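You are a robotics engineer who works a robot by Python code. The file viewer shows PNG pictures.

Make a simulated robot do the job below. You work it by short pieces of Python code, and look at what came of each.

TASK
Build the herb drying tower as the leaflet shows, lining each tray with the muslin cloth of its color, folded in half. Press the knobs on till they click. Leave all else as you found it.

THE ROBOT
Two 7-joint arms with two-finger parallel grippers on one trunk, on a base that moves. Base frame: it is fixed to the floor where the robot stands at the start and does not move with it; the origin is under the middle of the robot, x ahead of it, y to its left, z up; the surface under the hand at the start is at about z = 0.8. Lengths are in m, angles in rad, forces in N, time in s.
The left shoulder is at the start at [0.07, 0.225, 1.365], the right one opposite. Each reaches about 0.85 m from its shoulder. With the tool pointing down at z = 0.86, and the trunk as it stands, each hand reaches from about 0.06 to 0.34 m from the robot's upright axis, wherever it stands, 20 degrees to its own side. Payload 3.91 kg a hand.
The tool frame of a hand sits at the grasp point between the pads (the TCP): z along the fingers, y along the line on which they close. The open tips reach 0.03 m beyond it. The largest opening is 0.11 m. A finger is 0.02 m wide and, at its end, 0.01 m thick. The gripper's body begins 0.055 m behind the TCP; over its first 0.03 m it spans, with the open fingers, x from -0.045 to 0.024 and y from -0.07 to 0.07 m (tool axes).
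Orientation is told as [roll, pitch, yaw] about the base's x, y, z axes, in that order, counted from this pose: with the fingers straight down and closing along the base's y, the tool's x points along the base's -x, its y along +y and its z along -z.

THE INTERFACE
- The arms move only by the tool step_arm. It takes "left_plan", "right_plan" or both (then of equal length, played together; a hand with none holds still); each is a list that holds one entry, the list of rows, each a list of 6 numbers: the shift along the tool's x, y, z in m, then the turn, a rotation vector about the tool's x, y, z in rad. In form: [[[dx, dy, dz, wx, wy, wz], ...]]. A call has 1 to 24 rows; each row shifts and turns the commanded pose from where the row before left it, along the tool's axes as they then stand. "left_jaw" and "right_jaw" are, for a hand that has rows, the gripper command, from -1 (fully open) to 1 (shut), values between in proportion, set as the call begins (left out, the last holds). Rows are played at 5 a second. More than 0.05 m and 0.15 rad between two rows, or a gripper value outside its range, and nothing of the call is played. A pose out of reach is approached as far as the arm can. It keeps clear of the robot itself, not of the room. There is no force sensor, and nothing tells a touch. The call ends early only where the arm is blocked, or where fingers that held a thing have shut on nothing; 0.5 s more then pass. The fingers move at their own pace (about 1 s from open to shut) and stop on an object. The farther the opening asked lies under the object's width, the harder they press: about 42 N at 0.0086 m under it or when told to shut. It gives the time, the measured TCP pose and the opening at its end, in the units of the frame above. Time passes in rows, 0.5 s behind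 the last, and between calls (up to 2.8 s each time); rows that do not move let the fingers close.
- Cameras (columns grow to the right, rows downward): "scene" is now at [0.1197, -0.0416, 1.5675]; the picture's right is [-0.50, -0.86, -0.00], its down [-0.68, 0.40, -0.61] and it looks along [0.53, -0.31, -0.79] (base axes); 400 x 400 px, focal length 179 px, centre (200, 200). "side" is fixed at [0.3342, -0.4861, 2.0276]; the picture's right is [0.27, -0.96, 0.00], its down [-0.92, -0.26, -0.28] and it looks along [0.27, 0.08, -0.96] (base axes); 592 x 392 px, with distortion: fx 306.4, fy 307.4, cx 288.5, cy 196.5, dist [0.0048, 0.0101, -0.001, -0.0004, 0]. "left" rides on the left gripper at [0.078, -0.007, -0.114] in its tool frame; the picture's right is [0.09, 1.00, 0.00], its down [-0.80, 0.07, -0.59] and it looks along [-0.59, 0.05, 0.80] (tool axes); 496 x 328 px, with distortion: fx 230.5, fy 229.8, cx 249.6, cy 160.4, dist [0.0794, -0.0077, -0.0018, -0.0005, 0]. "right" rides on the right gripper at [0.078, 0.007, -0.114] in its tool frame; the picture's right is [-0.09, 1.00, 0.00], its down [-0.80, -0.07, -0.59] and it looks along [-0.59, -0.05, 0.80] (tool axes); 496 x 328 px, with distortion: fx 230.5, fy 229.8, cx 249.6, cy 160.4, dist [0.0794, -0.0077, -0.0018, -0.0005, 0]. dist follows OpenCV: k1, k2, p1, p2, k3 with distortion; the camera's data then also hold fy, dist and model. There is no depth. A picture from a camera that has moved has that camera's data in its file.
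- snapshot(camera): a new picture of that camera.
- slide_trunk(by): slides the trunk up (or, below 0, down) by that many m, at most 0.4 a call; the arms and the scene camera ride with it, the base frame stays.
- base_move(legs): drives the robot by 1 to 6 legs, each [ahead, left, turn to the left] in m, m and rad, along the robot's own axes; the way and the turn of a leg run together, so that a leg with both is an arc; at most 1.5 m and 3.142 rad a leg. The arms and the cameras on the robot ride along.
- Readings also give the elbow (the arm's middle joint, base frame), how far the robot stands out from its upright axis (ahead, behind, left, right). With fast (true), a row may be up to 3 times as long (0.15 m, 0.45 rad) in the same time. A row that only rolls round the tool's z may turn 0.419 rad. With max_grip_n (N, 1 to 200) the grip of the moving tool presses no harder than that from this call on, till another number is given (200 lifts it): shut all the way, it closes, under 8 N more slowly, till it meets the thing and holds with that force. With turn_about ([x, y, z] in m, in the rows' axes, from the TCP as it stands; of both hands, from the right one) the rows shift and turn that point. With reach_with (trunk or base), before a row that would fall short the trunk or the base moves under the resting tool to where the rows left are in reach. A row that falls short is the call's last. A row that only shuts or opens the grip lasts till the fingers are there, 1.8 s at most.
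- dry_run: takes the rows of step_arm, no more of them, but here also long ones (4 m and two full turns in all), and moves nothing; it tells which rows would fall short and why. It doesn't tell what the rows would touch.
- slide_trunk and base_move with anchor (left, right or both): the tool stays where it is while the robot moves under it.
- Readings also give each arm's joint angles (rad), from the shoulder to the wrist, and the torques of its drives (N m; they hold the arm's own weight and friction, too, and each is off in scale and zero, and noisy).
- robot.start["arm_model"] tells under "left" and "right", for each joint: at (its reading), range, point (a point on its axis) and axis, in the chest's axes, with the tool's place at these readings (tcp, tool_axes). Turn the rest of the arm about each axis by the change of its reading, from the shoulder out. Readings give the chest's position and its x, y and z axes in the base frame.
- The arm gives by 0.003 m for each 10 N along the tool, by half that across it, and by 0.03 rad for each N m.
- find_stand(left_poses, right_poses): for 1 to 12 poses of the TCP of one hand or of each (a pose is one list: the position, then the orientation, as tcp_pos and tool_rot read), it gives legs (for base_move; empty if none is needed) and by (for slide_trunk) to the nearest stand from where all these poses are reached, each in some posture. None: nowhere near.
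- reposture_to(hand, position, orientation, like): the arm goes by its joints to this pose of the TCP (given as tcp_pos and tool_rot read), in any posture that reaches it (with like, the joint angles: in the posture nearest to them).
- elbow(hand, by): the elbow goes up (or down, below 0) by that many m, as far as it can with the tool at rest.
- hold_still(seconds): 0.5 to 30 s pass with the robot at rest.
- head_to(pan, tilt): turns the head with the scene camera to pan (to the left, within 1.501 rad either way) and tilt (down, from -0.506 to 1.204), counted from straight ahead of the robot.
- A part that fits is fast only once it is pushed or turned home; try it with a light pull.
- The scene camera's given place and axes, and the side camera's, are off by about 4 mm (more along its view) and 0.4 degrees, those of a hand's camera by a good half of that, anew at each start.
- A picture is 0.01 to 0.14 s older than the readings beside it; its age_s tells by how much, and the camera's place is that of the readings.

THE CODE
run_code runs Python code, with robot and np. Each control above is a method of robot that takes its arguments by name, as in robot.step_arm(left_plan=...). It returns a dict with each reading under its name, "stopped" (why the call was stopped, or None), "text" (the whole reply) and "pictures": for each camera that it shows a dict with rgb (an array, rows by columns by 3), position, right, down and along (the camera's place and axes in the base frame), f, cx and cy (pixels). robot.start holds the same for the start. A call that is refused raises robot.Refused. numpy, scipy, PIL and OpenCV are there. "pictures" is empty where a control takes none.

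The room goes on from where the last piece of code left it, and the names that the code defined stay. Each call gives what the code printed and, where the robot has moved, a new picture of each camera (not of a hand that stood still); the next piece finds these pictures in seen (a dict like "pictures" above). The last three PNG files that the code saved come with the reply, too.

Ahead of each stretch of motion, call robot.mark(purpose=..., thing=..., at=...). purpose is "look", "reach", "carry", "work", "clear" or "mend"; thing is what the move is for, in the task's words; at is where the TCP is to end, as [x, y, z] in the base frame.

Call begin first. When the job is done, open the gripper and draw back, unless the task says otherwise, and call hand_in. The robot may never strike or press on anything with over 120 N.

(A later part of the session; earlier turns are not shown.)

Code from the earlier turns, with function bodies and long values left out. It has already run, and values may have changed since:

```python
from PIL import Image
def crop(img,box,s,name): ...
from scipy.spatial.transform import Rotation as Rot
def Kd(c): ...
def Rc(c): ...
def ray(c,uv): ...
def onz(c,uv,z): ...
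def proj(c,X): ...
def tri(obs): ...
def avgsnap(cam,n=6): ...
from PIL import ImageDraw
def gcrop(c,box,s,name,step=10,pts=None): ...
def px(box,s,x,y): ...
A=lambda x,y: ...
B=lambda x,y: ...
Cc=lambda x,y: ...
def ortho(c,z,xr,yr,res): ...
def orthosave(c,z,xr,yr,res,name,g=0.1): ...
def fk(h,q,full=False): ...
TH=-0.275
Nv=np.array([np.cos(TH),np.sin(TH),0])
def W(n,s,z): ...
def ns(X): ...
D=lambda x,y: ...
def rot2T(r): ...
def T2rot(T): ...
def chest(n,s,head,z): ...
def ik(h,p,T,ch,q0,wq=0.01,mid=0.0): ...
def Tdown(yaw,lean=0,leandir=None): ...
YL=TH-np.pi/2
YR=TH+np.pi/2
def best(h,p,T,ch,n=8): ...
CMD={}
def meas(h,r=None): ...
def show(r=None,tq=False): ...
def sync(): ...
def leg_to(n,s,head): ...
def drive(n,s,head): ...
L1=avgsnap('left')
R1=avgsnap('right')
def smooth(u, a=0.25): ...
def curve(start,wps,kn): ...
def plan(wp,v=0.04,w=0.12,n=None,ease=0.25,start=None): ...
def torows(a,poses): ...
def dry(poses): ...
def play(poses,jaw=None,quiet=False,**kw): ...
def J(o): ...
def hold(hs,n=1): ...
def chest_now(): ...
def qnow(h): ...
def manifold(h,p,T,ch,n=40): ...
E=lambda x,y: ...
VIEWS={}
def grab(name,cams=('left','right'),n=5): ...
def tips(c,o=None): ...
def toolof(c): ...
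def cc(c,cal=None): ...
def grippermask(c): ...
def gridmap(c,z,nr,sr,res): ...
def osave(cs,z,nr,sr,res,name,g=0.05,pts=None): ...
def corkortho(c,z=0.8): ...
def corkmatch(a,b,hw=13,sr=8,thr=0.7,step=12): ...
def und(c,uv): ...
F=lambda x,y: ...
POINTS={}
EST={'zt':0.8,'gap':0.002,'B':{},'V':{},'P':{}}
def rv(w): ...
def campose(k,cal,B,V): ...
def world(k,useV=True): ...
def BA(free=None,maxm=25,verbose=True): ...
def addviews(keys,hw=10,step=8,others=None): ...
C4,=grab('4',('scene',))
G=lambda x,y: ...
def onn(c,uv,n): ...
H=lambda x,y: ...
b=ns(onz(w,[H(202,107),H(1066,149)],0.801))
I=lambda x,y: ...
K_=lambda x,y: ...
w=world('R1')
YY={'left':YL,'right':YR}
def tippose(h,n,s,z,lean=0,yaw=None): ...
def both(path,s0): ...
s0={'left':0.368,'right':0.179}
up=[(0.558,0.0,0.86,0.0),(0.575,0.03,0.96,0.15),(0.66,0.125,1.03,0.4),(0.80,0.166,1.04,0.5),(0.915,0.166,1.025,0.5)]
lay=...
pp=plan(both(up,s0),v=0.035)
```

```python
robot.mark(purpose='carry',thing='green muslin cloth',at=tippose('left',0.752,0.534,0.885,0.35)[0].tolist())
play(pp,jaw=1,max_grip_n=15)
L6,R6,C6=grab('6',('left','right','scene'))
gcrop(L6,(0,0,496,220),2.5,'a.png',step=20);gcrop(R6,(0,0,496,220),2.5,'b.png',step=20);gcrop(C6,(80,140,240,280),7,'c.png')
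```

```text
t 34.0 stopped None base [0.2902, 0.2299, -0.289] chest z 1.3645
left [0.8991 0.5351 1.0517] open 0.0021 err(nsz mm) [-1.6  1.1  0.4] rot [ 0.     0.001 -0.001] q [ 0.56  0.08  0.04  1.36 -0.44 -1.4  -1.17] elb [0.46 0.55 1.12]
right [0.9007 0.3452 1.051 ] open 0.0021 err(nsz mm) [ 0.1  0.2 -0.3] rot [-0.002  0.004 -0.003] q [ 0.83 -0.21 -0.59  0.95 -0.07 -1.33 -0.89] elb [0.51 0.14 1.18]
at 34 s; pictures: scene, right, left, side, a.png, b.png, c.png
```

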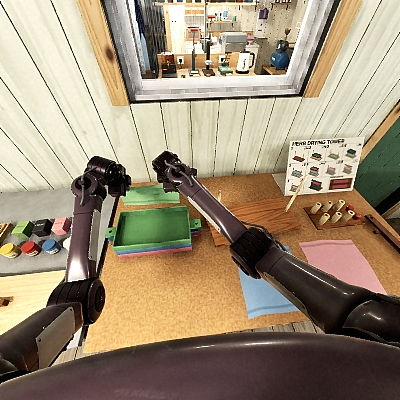

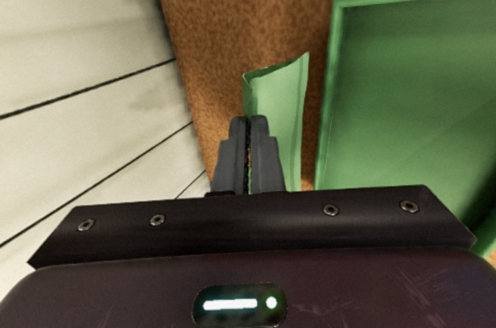

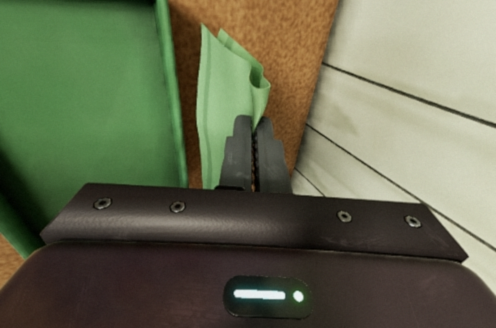

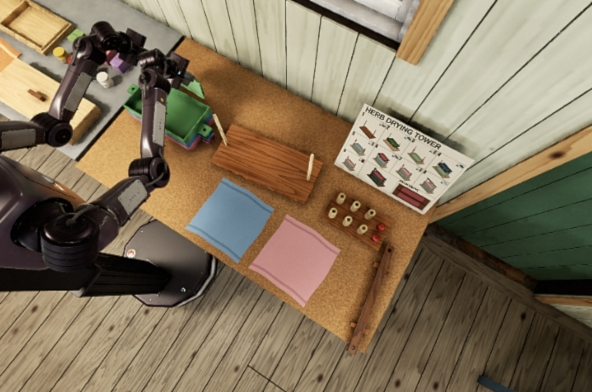

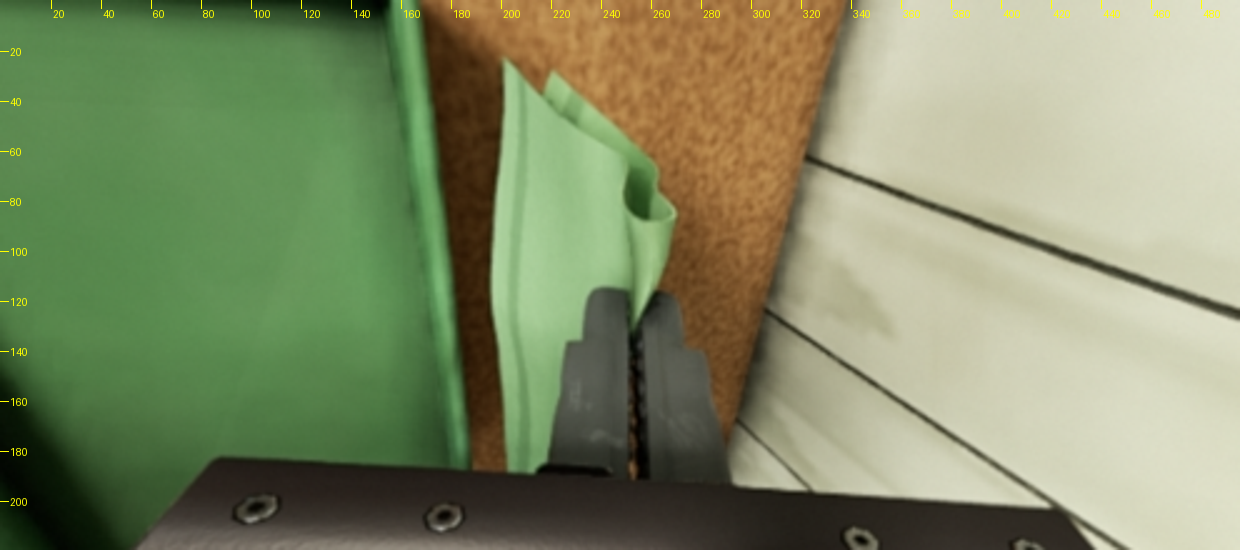

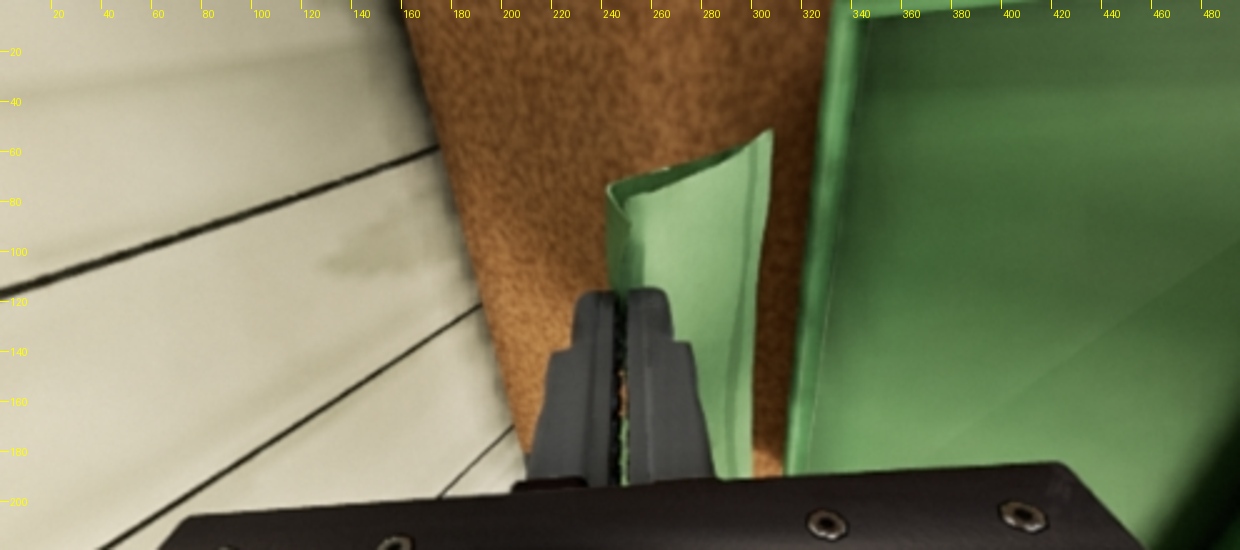

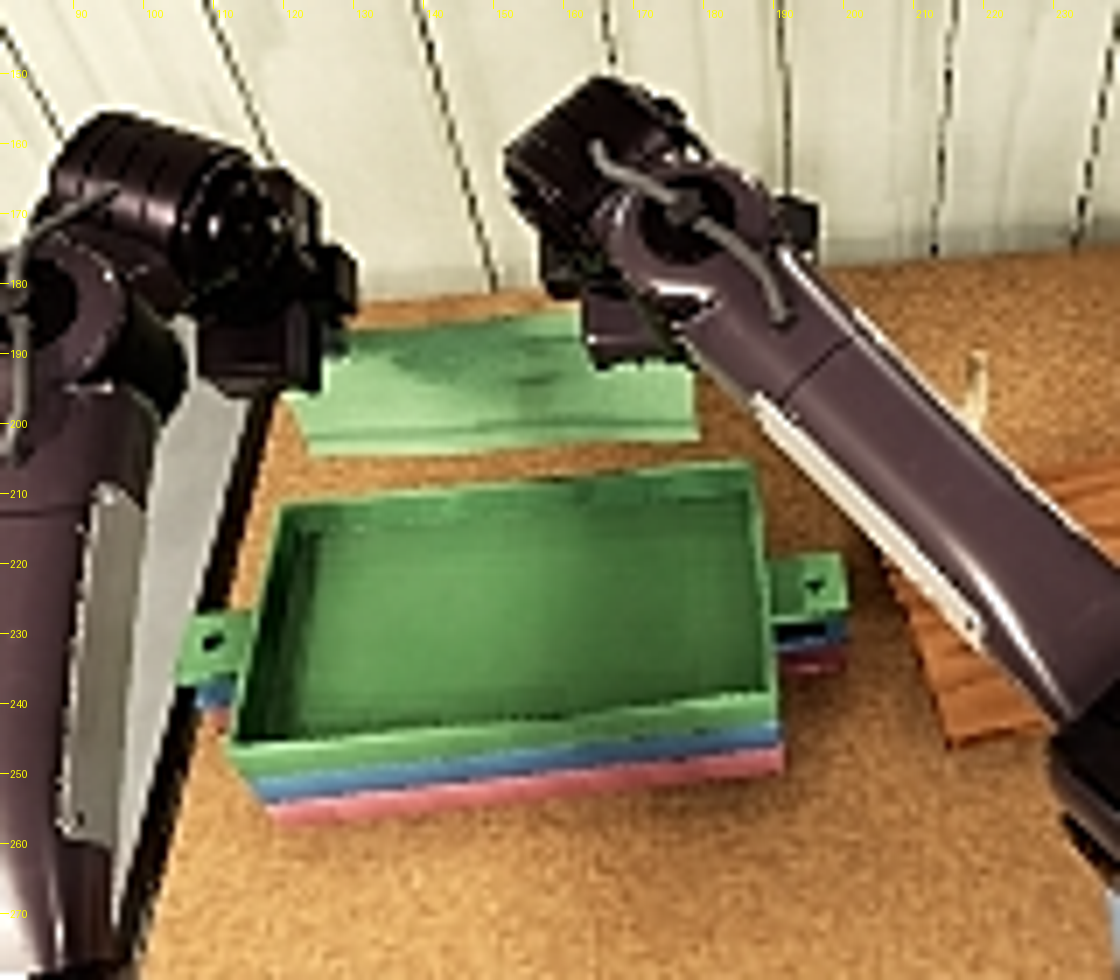

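```python
print(ns(tri([(world('L6'),(201,23)),(C6,(123.8,204.3))])[0]),ns(tri([(world('R6'),(308,51)),(C6,(177.3,202.2))])[0]))
lay=[(0.910,0.166,0.992,0.5),(0.882,0.166,0.965,0.5),(0.83,0.166,0.935,0.5),(0.785,0.166,0.903,0.42),(0.757,0.166,0.885,0.3)]
pp=plan(both(lay,s0),v=0.02); r=dry(pp)
if 'every row' in r['text']:
    play(pp)
    L7,R7,C7=grab('7',('left','right','scene'))
    gcrop(L7,(0,0,496,220),2.5,'a.png',step=20);gcrop(R7,(0,0,496,220),2.5,'b.png',step=20);gcrop(C7,(80,140,240,280),7,'c.png')
```

```text
[0.9151 0.5827 0.9306] [0.9133 0.3287 0.9128]
15 rows: every row is in reach
t 38.2 stopped None base [0.2902, 0.2299, -0.289] chest z 1.3645
left [0.747  0.5347 0.9144] open 0.0021 err(nsz mm) [-1.2  0.7  0.7] rot [0.002 0.001 0.001] q [ 0.1   0.08  0.07  1.62 -0.52 -1.39 -1.1 ] elb [0.34 0.55 1.07]
right [0.7489 0.3453 0.9139] open 0.0021 err(nsz mm) [0.7 0.3 0.2] rot [-0.003 -0.003 -0.003] q [ 0.41 -0.09 -0.73  1.26 -0.04 -1.4  -0.8 ] elb [0.41 0.11 1.1 ]
at 38 s; pictures: scene, right, left, side, a.png, b.png, c.png
```

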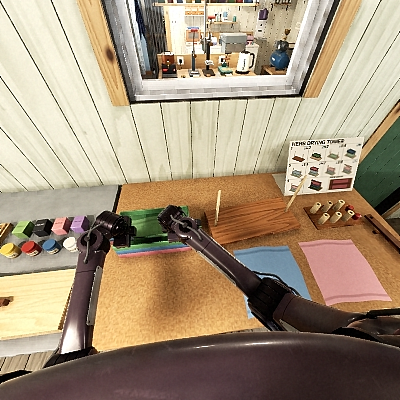

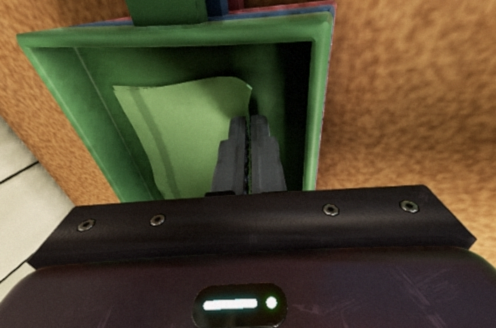

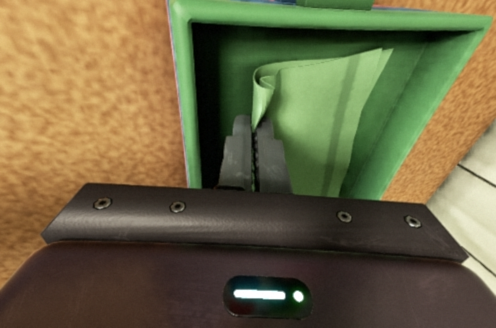

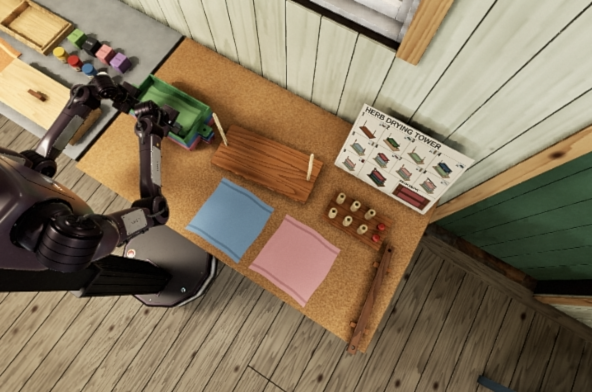

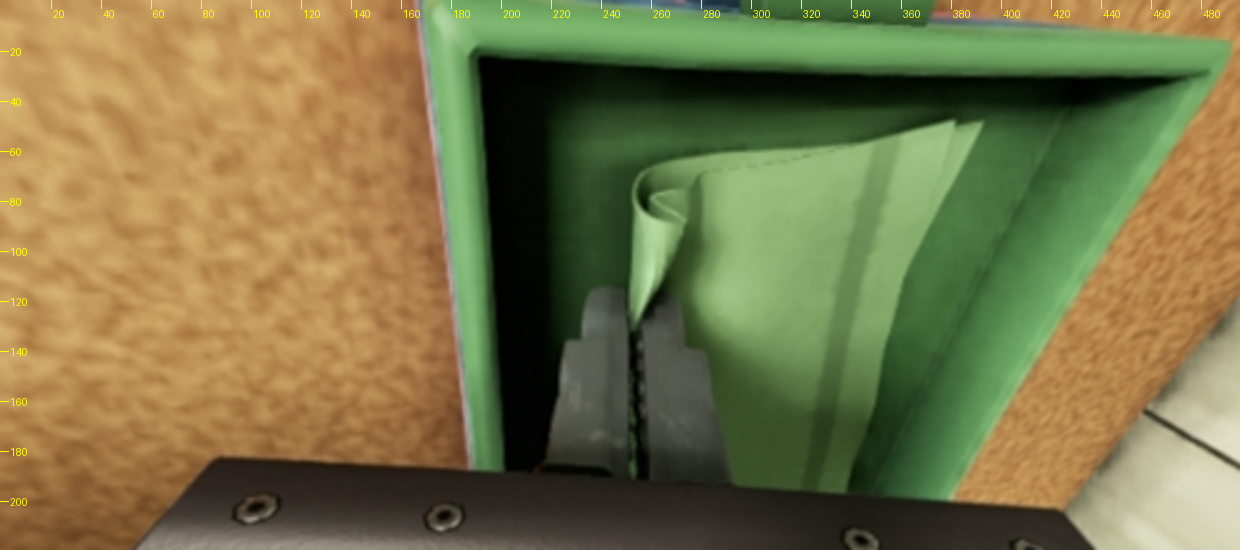

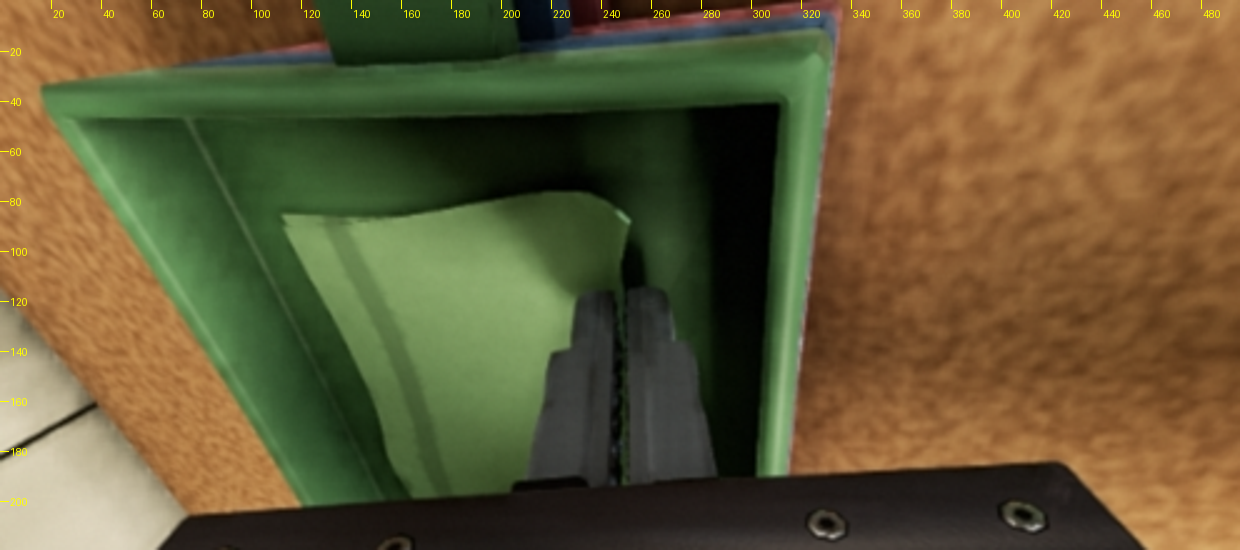

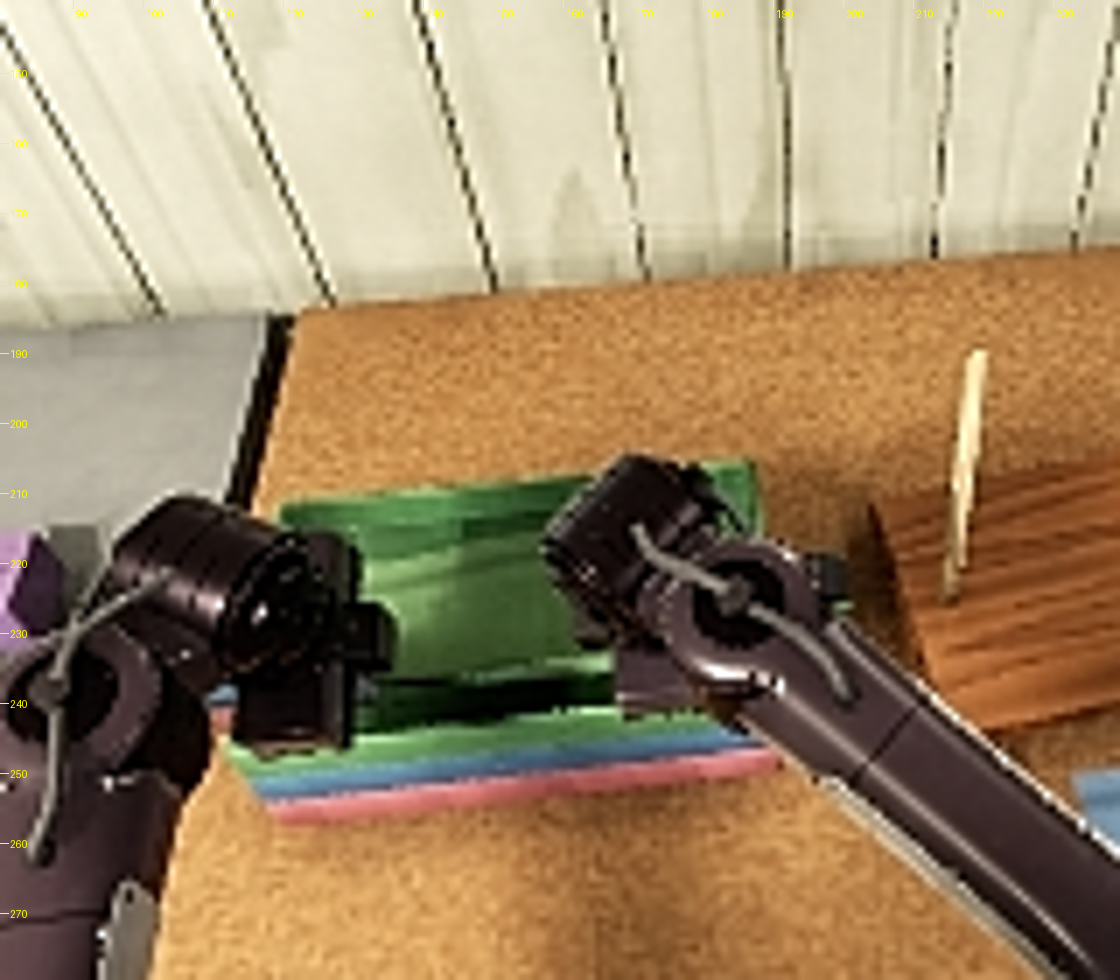

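```python
G0=lambda x,y:px((0,0),2.5,x,y)
addviews(['L6','R6','L7','R7'])
POINTS['gNR']={'R7':G0(831,30),'L1':H(217,287)}
BA()
del POINTS['gNR']
wl,wr=world('L7'),world('R7')
print('rim L inner',ns(onz(wl,[G0(477,55),G0(1203,75)],0.903)),'outer',ns(onz(wl,[G0(1231,44),G0(472,468)],0.903)))
print('rim R inner',ns(onz(wr,[G0(781,102),G0(75,118)],0.903)),'outer',ns(onz(wr,[G0(41,88),G0(831,30)],0.903)))
print('cloth',ns(onz(wl,[G0(985,122),G0(955,120),G0(850,490)],0.877)),ns(onz(wr,[G0(283,214),G0(410,495)],0.877)))
print('floor/far wall edge',ns(onn(wl,[G0(1065,115),G0(930,350)],0.888)),ns(onn(wr,[G0(188,122),G0(330,410)],0.888)))
osave([wl,wr],0.903,(0.69,0.92),(0.24,0.65),0.0006,'a.png')
```

```text
{('L6', 'R6'): 16, ('L1', 'L7'): 176, ('L6', 'L7'): 92, ('R6', 'L7'): 76, ('L2', 'R7'): 12, ('L3', 'R7'): 8, ('L6', 'R7'): 63, ('R6', 'R7'): 99, ('L7', 'R7'): 136}
rms [0.74, 2.46, 0.54, 0.39] zt 0.8003 +- 0.0006 gap 0.0012
CAL [-0.0017 -0.0006  0.0017 -0.0025  0.0002  0.0024] [ 0.0001 -0.0008  0.0048 -0.0002  0.0015 -0.0004]
B {(0, 0, 0): array([ 0.0025,  0.0018, -0.0035])}
gNR [0.7119 0.2814 0.9026] sd [0.0005 0.0005 0.0013]
rim L inner [[0.7178 0.5972 0.903 ]
 [0.888  0.5982 0.903 ]] outer [[0.8905 0.6042 0.903 ]
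 [0.71   0.5039 0.903 ]]
rim R inner [[0.7185 0.2906 0.903 ]
 [0.8861 0.2913 0.903 ]] outer [[0.8907 0.2851 0.903 ]
 [0.7119 0.2813 0.903 ]]
cloth [[0.8585 0.5837 0.877 ]
 [0.8481 0.5842 0.877 ]
 [0.8716 0.4355 0.877 ]] [[0.8669 0.3217 0.877 ]
 [0.8671 0.4436 0.877 ]]
floor/far wall edge [[0.888  0.5849 0.8751]
 [0.888  0.5022 0.8697]] [[0.888  0.2973 0.8746]
 [0.888  0.3998 0.8772]]
at 38 s; pictures: a.png
```

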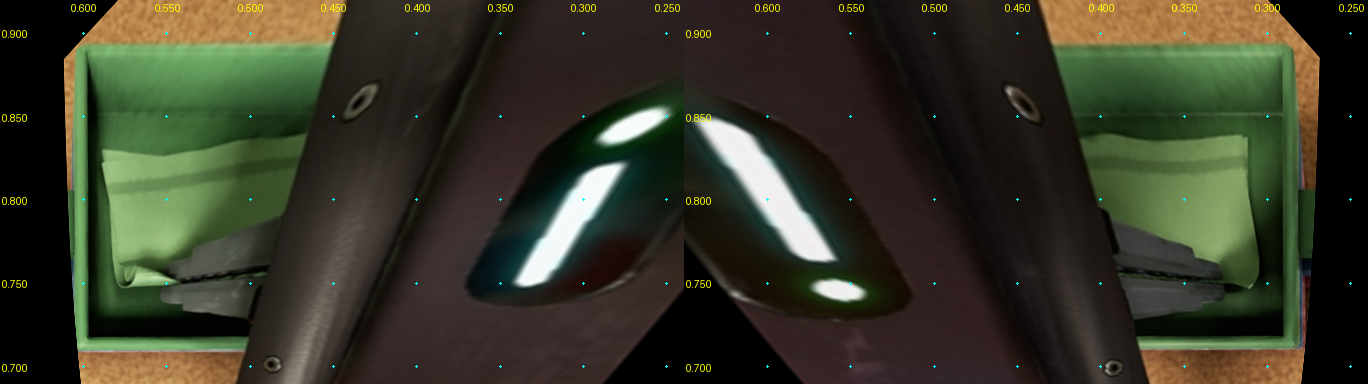

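```python
LEAN=0.55
def endpose(h,cn,cs,z,head=TH,dn=-0.040,half=0.157,lean=LEAN):
    # fingertip on the end wall of a tray with centre (cn,cs) and heading head
    f=np.array([np.cos(head),np.sin(head),0]);l=np.array([-f[1],f[0],0]);sg=1 if h=='left' else -1
    T=Tdown(head,lean,f); tip=W(cn,cs,z)+dn*f+sg*half*l
    return (tip-0.03*T[:,2],T)
wp={}
for h,sg in(('left',1),('right',-1)):
    s_=s0[h]+0.166
    wp[h]=[tippose(h,0.747,s_,0.915,0.3),tippose(h,0.745,s_+sg*0.012,0.95,0.38,YY[h]+sg*0.25),endpose(h,0.8025,0.444,0.95,dn=-0.055)]
pp=plan(wp,v=0.025); r=dry(pp)
if 'every row' in r['text']:
    robot.mark(purpose='clear',thing='green muslin cloth',at=wp['left'][1][0].tolist())
    pp={h:[CMD[h]]*3+pp[h] for h in pp}
    play(pp,jaw=J(0.021),max_grip_n=200)
    L8,R8,C8=grab('8',('left','right','scene'))
    gcrop(L8,(0,0,496,220),2.5,'a.png',step=20);gcrop(R8,(0,0,496,220),2.5,'b.png',step=20);gcrop(C8,(80,170,240,280),7,'c.png')
```

```text
20 rows: every row is in reach
t 44.2 stopped None base [0.2902, 0.2299, -0.289] chest z 1.3648
left [0.7302 0.6017 0.9766] open 0.021 err(nsz mm) [-1.6  0.7  1. ] rot [0.002 0.001 0.002] q [-0.03 -0.17  0.37  1.91 -0.2  -1.31 -0.19] elb [0.3  0.48 1.07]
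right [0.7318 0.2871 0.9755] open 0.021 err(nsz mm) [ 0.   0.1 -0.1] rot [-0.004 -0.001  0.004] q [ 0.26  0.06 -0.86  1.65  0.82 -1.33  0.03] elb [0.37 0.07 1.08]
at 44 s; pictures: scene, right, left, side, a.png, b.png, c.png
```

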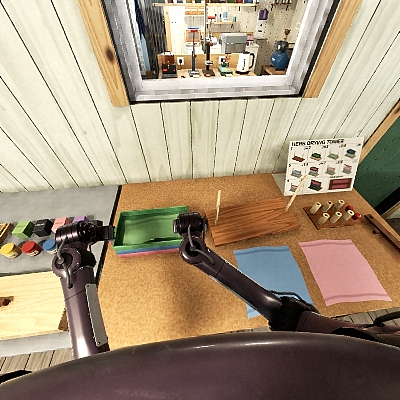

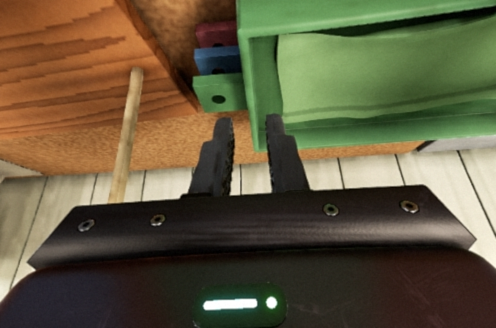

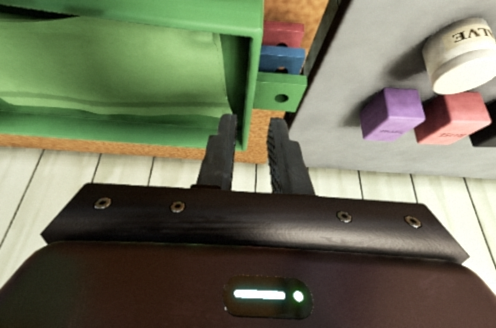

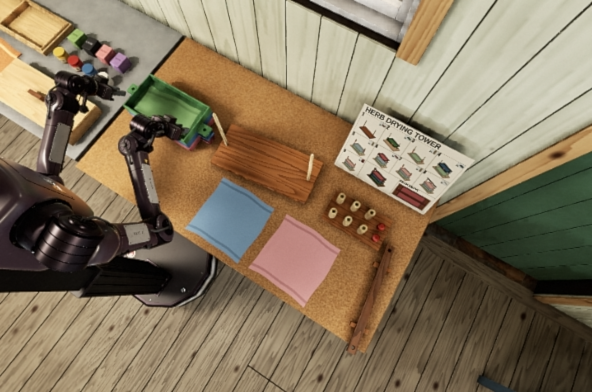

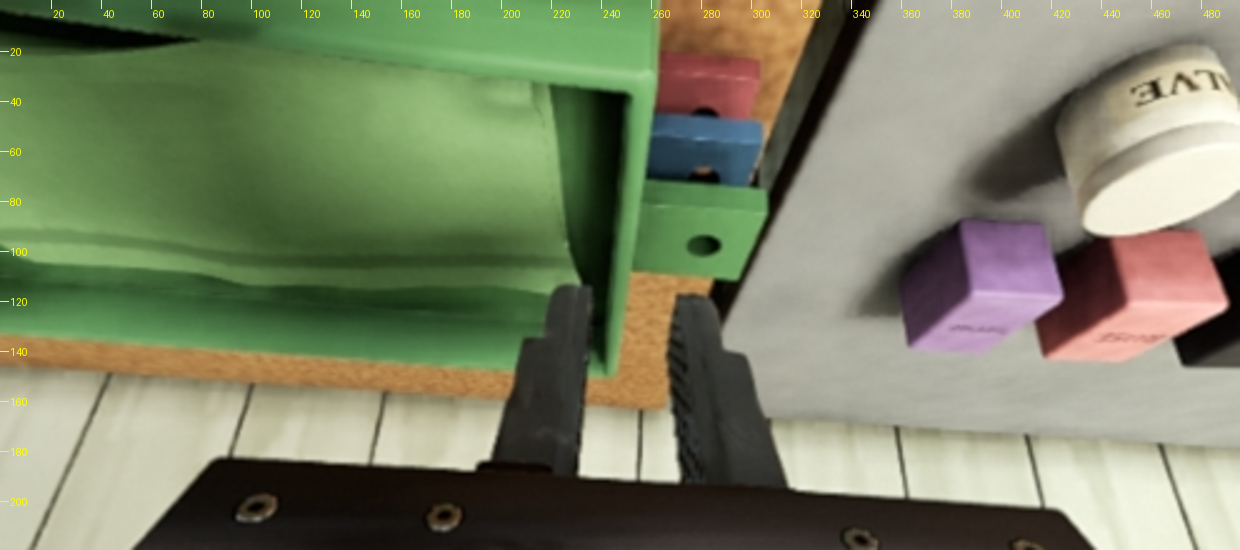

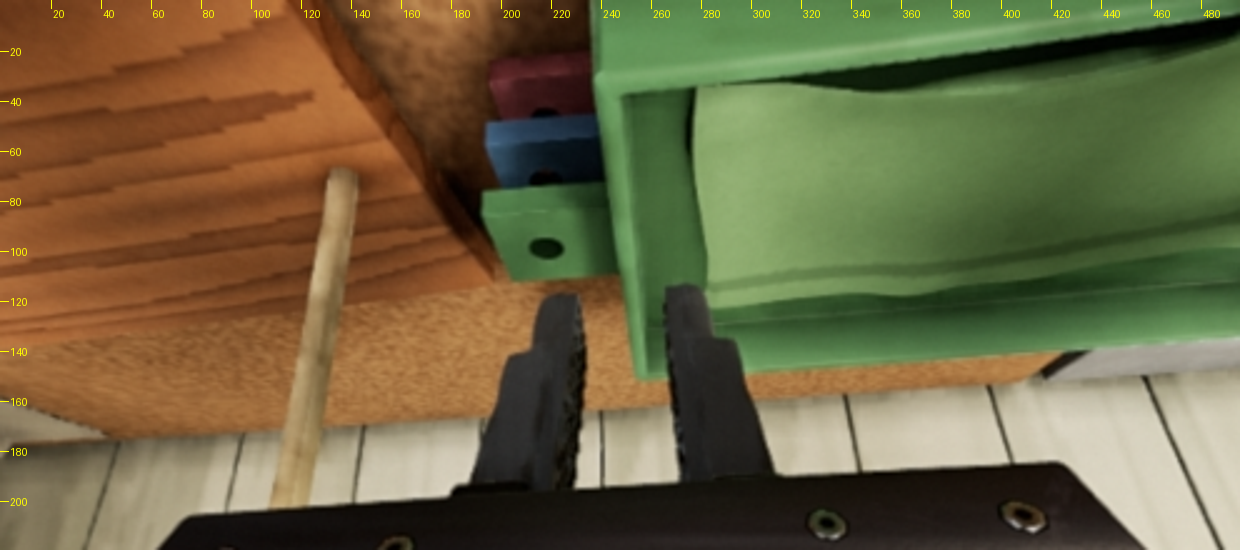

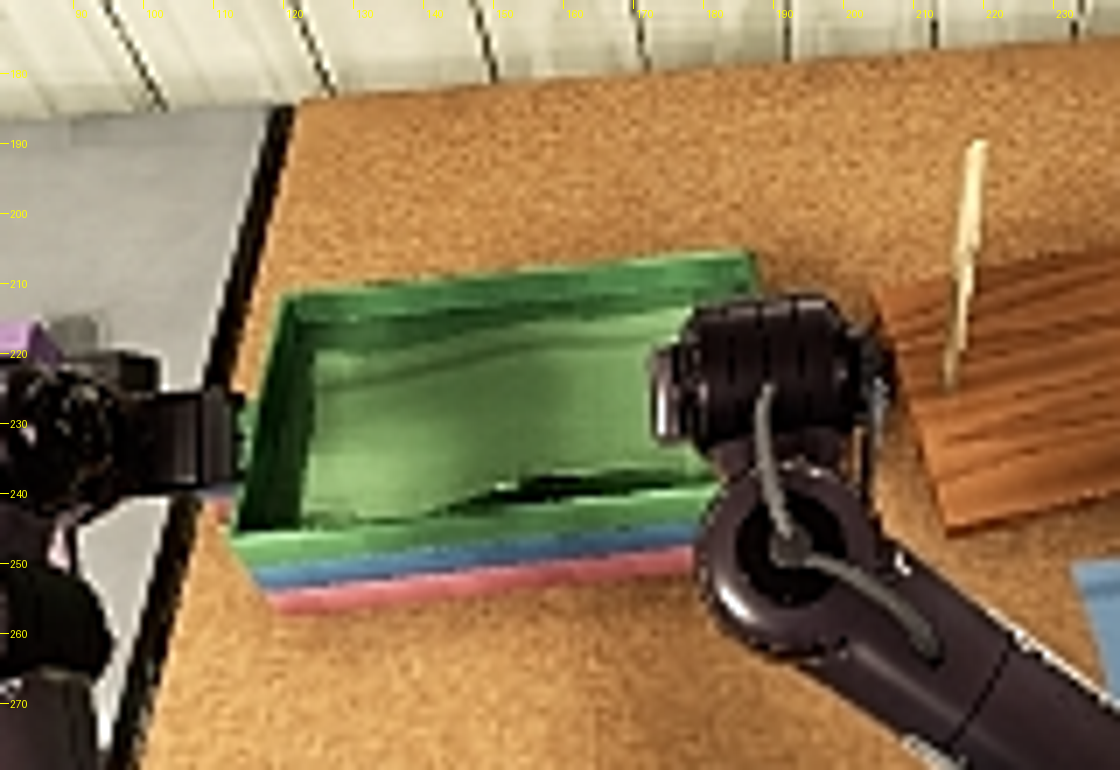

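```python
addviews(['L8','R8']); BA()
wl,wr=world('L8'),world('R8')
osave([wl],0.881,(0.76,0.85),(0.58,0.67),0.00015,'a.png',g=0.01)
osave([wr],0.881,(0.76,0.85),(0.22,0.31),0.00015,'b.png',g=0.01)
gcrop(R8,(100,55,250,130),8,'c.png')
print(EST['V']['L8'],EST['V']['R8'])
```

```text
{('R2', 'R8'): 3, ('L1', 'R8'): 9}
rms [1.08, 0, 0.54, 0.4] zt 0.8003 +- 0.0006 gap 0.0012
CAL [-0.0017 -0.0006  0.0017 -0.0025  0.0003  0.0024] [ 0.0001 -0.0007  0.0047 -0.0001  0.0018 -0.0007]
B {(0, 0, 0): array([ 0.0026,  0.0018, -0.0036])}
[ 0. -0.  0. -0. -0. -0.] [-0.0002  0.0004  0.0002 -0.001   0.0007  0.0018]
at 44 s; pictures: a.png, b.png, c.png
```

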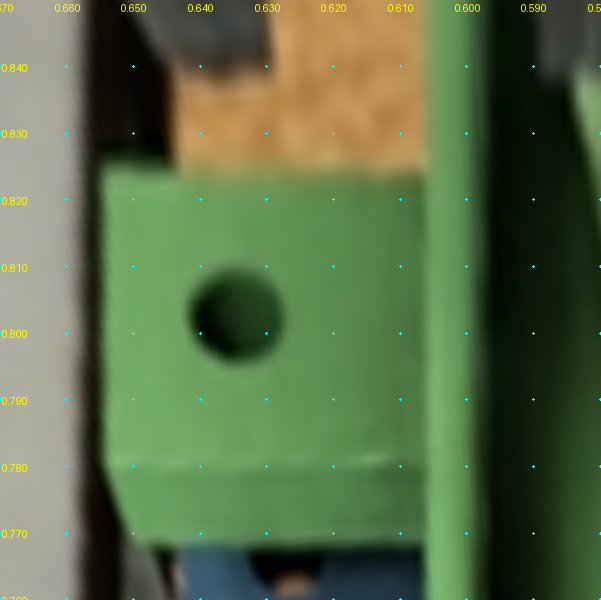

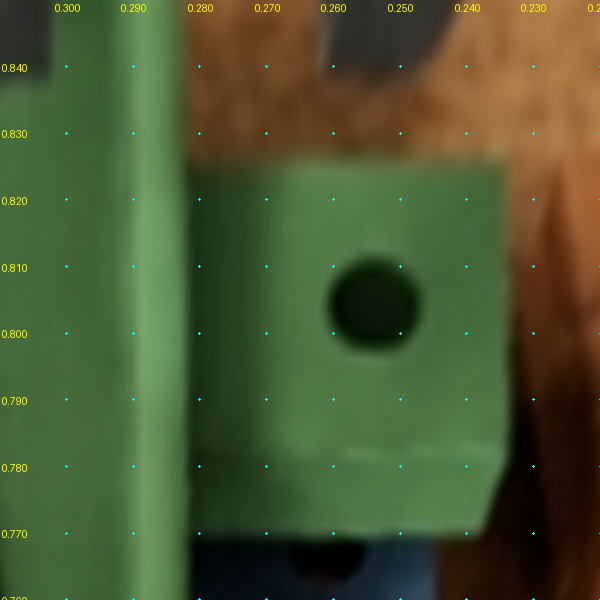

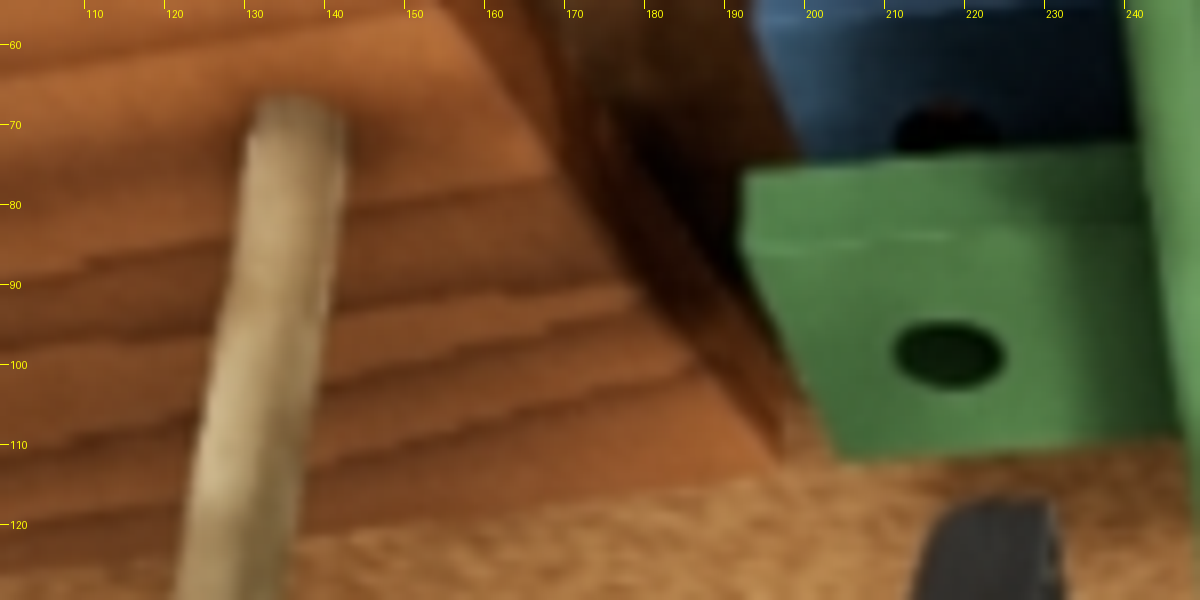

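```python
def patches(items,name,hw=12,s=12,cols=4):
    ims=[]
    for k,uv in items:
        c=VIEWS[k] if isinstance(k,str) else k;u0,v0=int(round(uv[0]))-hw,int(round(uv[1]))-hw
        im=Image.fromarray(c['rgb']).crop((u0,v0,u0+2*hw+1,v0+2*hw+1)).resize(((2*hw+1)*s,)*2,Image.BICUBIC);d=ImageDraw.Draw(im)
        x=(uv[0]-u0+.5)*s;y=(uv[1]-v0+.5)*s;d.line([x-4,y,x+4,y],fill=(255,0,255));d.line([x,y-4,x,y+4],fill=(255,0,255))
        d.text((2,2),'%s %.1f %.1f'%(k if isinstance(k,str) else '',*uv),fill=(255,255,0));ims.append(np.array(im))
    while len(ims)%cols: ims.append(np.zeros_like(ims[0]))
    Image.fromarray(np.vstack([np.hstack(ims[i:i+cols]) for i in range(0,len(ims),cols)])).save(name)
it=[('L7',G0(477,55)),('L8',G0(629,92)),('L7',G0(1231,44)),('L8',G0(616,377)),('R7',G0(781,102)),('R8',G0(621,95)),('R7',G0(41,88)),('R8',G0(637,380))]
patches(it,'a.png')
for i in range(0,8,2):
    X,e=tri([(world(k),uv) for k,uv in it[i:i+2]]);print(ns(X),e)
```

```text
[0.718  0.5971 0.9007] [0.66, 0.35]
[0.8897 0.6043 0.9035] [0.28, 0.11]
[0.7187 0.2903 0.9016] [0.95, 0.54]
[0.8917 0.2853 0.9029] [0.91, 0.38]
at 44 s; pictures: a.png
```

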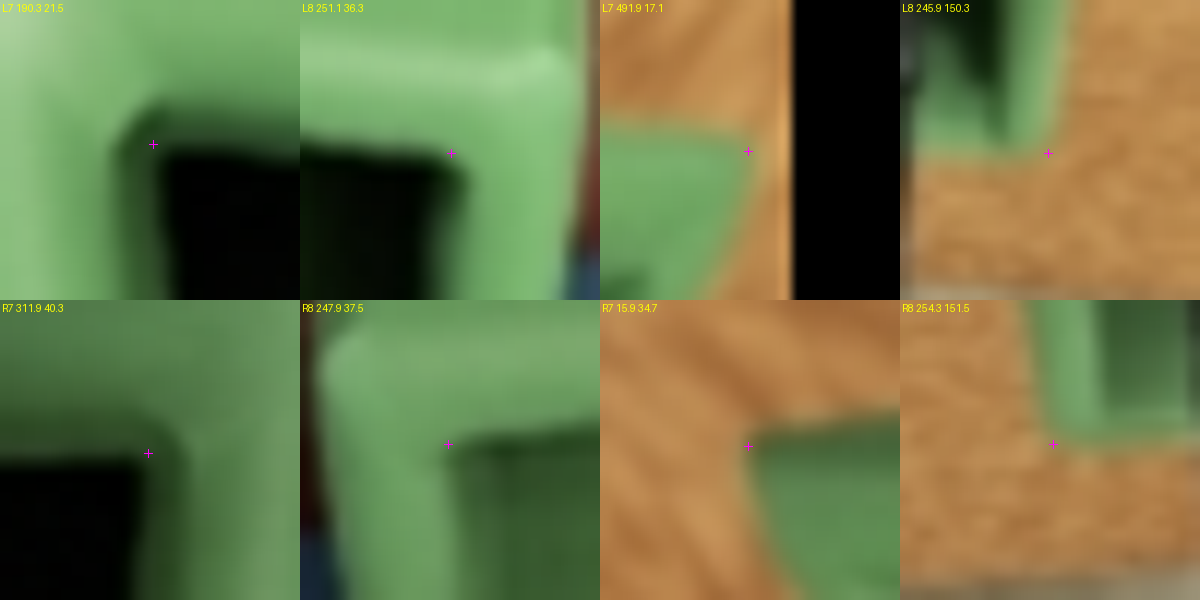

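```python
HS=('left','right')
wp={h:[endpose(h,0.804,0.4442,0.915,TH+0.004,dn=-0.045),endpose(h,0.804,0.4442,0.8855,TH+0.004,dn=-0.040)] for h in HS}
pp=plan(wp,v=0.015); r=dry(pp)
if 'every row' in r['text']:
    robot.mark(purpose='reach',thing='green tray',at=wp['left'][1][0].tolist())
    play(pp,jaw=J(0.016))
    play(hold(HS,1),jaw=1); show(tq=True)
    L9,R9=grab('9')
    gcrop(L9,(150,60,400,200),5,'a.png');gcrop(R9,(100,60,350,200),5,'b.png')
```

```text
6 rows: every row is in reach
t 45.9 stopped None base [0.2902, 0.2299, -0.289] chest z 1.3648
left [0.7461 0.602  0.9116] open 0.016 err(nsz mm) [-1.6  1.   0.5] rot [ 0.003  0.003 -0.002] q [-0.01 -0.13  0.35  1.7  -0.17 -1.13 -0.19] elb [0.3  0.49 1.07]
right [0.749  0.2874 0.9114] open 0.016 err(nsz mm) [0.1 0.4 0.3] rot [-0.004  0.001 -0.001] q [ 0.18 -0.05 -0.7   1.45  0.63 -1.11  0.06] elb [0.35 0.1  1.07]
t 46.6 stopped None base [0.2902, 0.2299, -0.289] chest z 1.3648
left [0.7461 0.6009 0.9116] open 0.0065 err(nsz mm) [-1.6 -0.1  0.5] rot [-0.003 -0.004 -0.004] q [-0.02 -0.13  0.35  1.71 -0.18 -1.12 -0.19] elb [0.3  0.49 1.07]
right [0.7488 0.2878 0.9113] open 0.0065 err(nsz mm) [-0.2  0.9  0.2] rot [-0.002  0.001  0.   ] q [ 0.18 -0.05 -0.7   1.45  0.63 -1.11  0.06] elb [0.35 0.1  1.07]
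t 46.6 stopped None base [0.2902, 0.2299, -0.289] chest z 1.3648
left [0.7461 0.6009 0.9116] open 0.0065 err(nsz mm) [-1.6 -0.1  0.5] rot [-0.003 -0.004 -0.004] q [-0.02 -0.13  0.35  1.71 -0.18 -1.12 -0.19] elb [0.3  0.49 1.07]
   tq [9.47, 2.1, -0.11, 8.57, 0.33, 0.57, 0.12]
right [0.7488 0.2878 0.9113] open 0.0065 err(nsz mm) [-0.2  0.9  0.2] rot [-0.002  0.001  0.   ] q [ 0.18 -0.05 -0.7   1.45  0.63 -1.11  0.06] elb [0.35 0.1  1.07]
   tq [10.04, -5.29, 1.7, 8.01, 0.46, 0.5, -0.09]
at 47 s; pictures: scene, right, left, side, a.png, b.png
```

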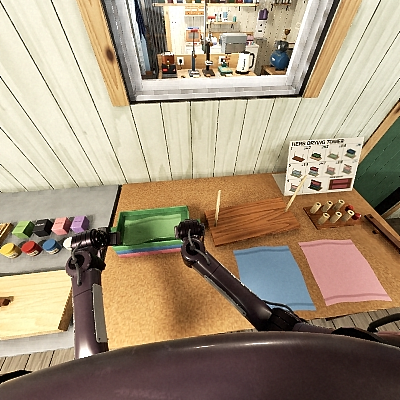

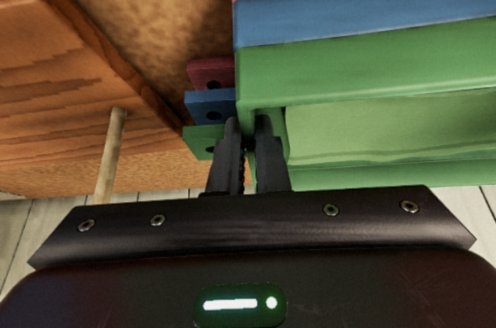

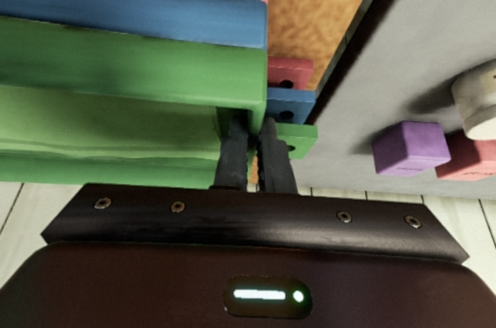

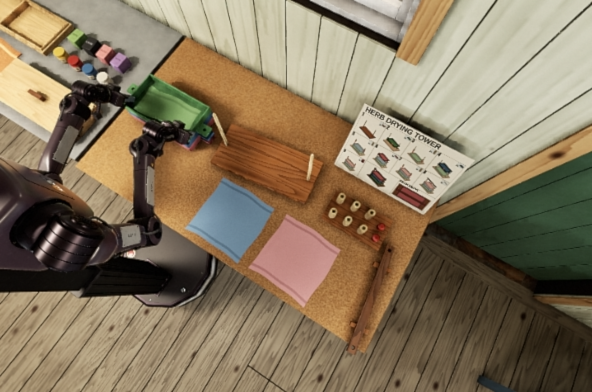

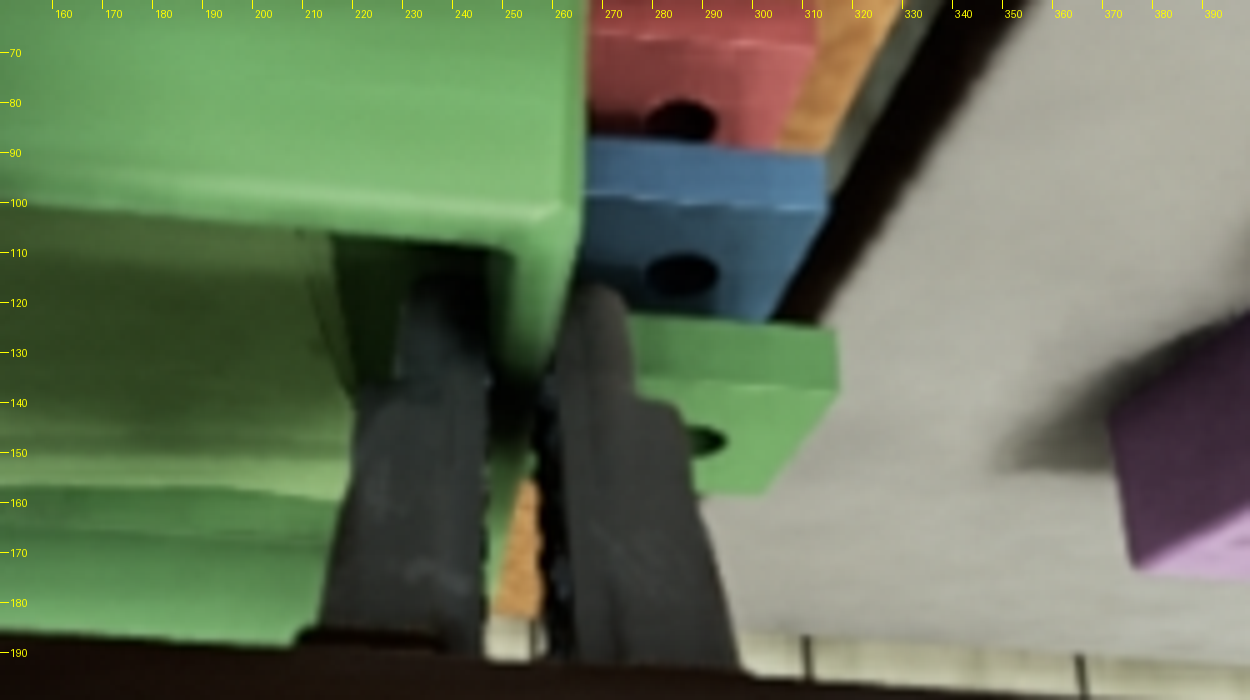

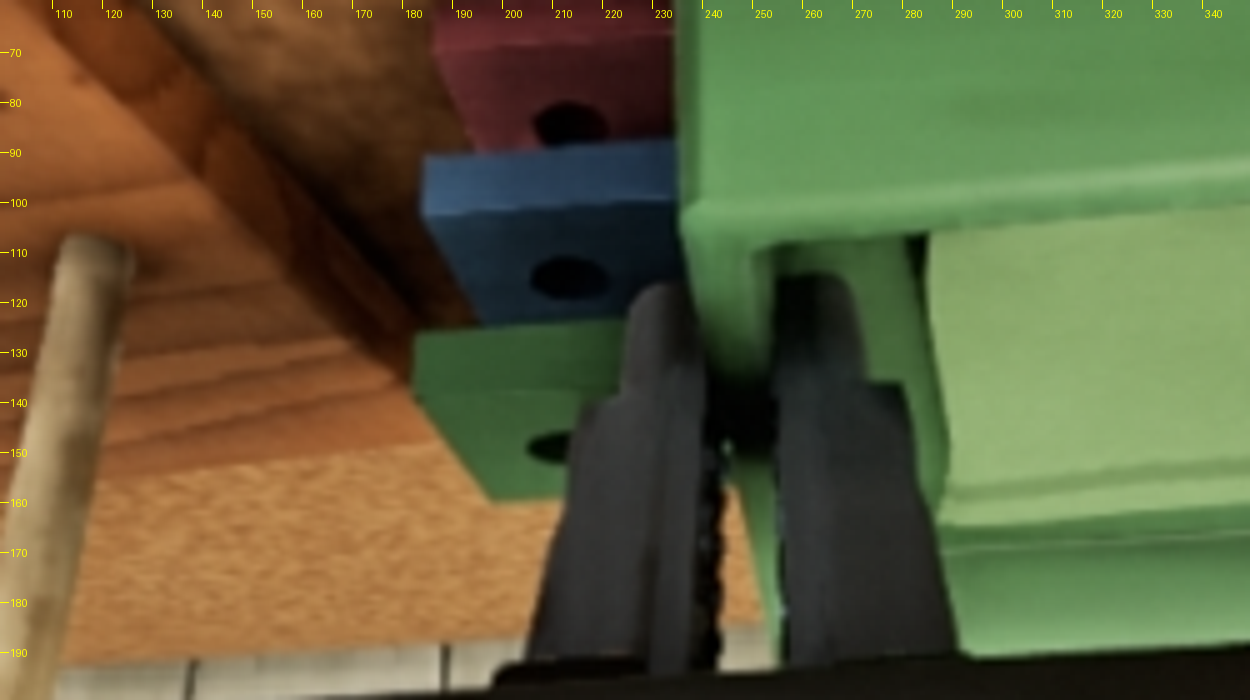

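```python
def Rz(a): return Rot.from_euler('z',a).as_matrix()
def setgrasp(p,R,hs=HS):
    return {h:(R.T@(CMD[h][0]-p),R.T@CMD[h][1]) for h in hs}
def hands(G_,p,R): return {h:(p+R@g[0],R@g[1]) for h,g in G_.items()}
def objplan(G_,start,wps,v=0.035,w=0.1,ease=0.25):
    o=plan({'o':wps},v=v,w=w,ease=ease,start={'o':start})['o']
    return {h:[hands(G_,p,R)[h] for p,R in o] for h in G_}
TP=(W(0.804,0.4442,0.868),Rz(TH+0.004)); GT=setgrasp(*TP)
wps=[(W(0.804,0.4442,0.90),Rz(TH+0.004)),(W(0.785,0.425,1.03),Rz(TH)),(W(0.75,0.37,1.105),Rz(TH+0.03)),(W(0.735,0.28,1.115),Rz(TH+0.06))]
pp=objplan(GT,TP,wps,v=0.03); r=dry(pp)
if 'every row' in r['text']:
    robot.mark(purpose='carry',thing='green tray',at=hands(GT,W(0.838,-0.028,0.82),Rz(TH+0.13))['left'][0].tolist())
    play(pp); TP=wps[-1]; show(tq=True)
    L10,R10=grab('10')
    gcrop(L10,(150,60,400,200),5,'a.png');gcrop(R10,(100,60,350,200),5,'b.png')
```

```text
16 rows: left hand would fall short: row 14, 15 (row 14: joint 5, 7 at its end (1 is at the shoulder); short by 0.012 m and 0.017 rad; the last pose is in reach with the trunk moved by -0.05 m; with reach_with the robot looks for a place from which the rows are in reach)
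at 47 s; pictures: scene, side
```

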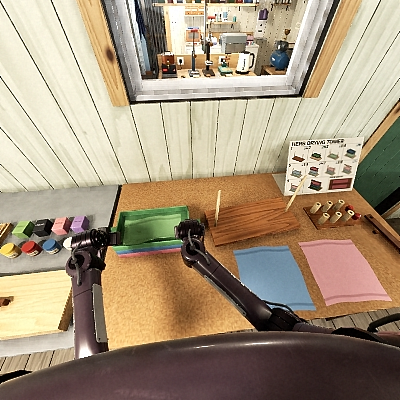

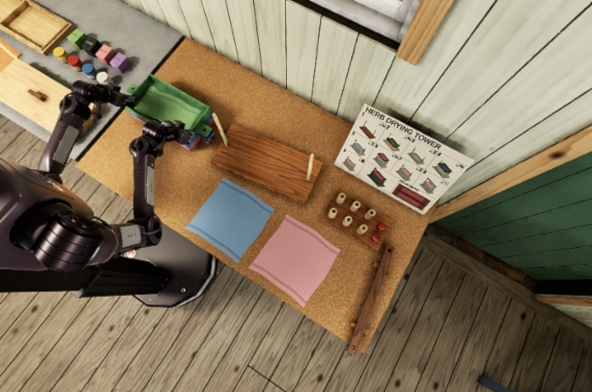

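```python
def simq(poses,h,ch=None,q=None,verbose=True):
    ch=ch or chest_now(); q=qnow(h) if q is None else q; out=[]
    cp,cR=chest_now(); P_,T=fk(h,qnow(h)); 
    for p,T in poses[h]:
        o=ik(h,p,T,ch,q,0.02); q=o[0]; out.append(o)
    if verbose:
        for o in out[::3]+[out[-1]]: print('  ',h,o[0].round(2),round(o[1],3),ns(o[4]).round(2))
    return q
for dz in (0,0.08):
  for nc in (0.75,0.78,0.81):
    wps=[(W(0.804,0.4442,0.90),Rz(TH+0.004)),(W(0.80,0.425,1.03-dz),Rz(TH)),(W(nc+0.01,0.37,1.105-dz),Rz(TH+0.03)),(W(nc,0.30,1.112-dz),Rz(TH+0.06)),(W(0.825,0.28,1.10-dz),Rz(TH+0.1)),(W(0.825,0.28,0.82-dz),Rz(TH+0.1))]
    pp=objplan(GT,TP,wps,v=0.035,ease=0.05); print(dz,nc,end=' '); r=dry(pp)
simq(pp,'left');simq(pp,'right');
```

```text
0 0.75 23 rows: every row is in reach
0 0.78 22 rows: every row is in reach
0 0.81 20 rows: every row is in reach
0.08 0.75 21 rows: every row is in reach
0.08 0.78 19 rows: every row is in reach
0.08 0.81 17 rows: every row is in reach
   left [-0.   -0.12  0.33  1.74 -0.16 -1.17 -0.18] 0.0 [0.3  0.5  1.07]
   left [ 0.03 -0.06  0.16  1.96 -0.08 -1.44 -0.07] 0.0 [0.32 0.51 1.07]
   left [ 0.12  0.14 -0.22  2.02  0.04 -1.58  0.27] 0.0 [0.34 0.56 1.07]
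   left [ 0.18  0.25 -0.46  1.9   0.12 -1.49  0.5 ] 0.0 [0.36 0.59 1.08]
   left [ 0.12  0.27 -0.52  1.72  0.15 -1.25  0.54] 0.0 [0.34 0.6  1.08]
   left [ 0.14  0.21 -0.59  1.32  0.17 -0.9   0.58] 0.0 [0.35 0.58 1.07]
   left [ 0.17  0.18 -0.6   1.2   0.18 -0.81  0.59] 0.0 [0.35 0.57 1.07]
   right [ 0.2  -0.04 -0.71  1.49  0.65 -1.16  0.05] 0.0 [0.36 0.1  1.08]
   right [ 0.31  0.11 -0.74  1.75  0.74 -1.47 -0.01] 0.0 [0.39 0.06 1.09]
   right [ 0.25  0.1  -0.44  1.9   0.64 -1.56 -0.25] 0.0 [0.37 0.05 1.08]
   right [ 0.17 -0.1  -0.13  1.79  0.48 -1.41 -0.49] 0.0 [0.35 0.11 1.08]
   right [ 0.1  -0.23  0.02  1.62  0.33 -1.15 -0.52] 0.0 [0.33 0.14 1.08]
   right [ 0.15 -0.25  0.19  1.22  0.13 -0.79 -0.46] 0.0 [0.34 0.15 1.08]
   right [ 0.18 -0.23  0.21  1.1   0.1  -0.7  -0.44] 0.0 [0.35 0.14 1.08]
at 47 s; pictures: scene, side
```

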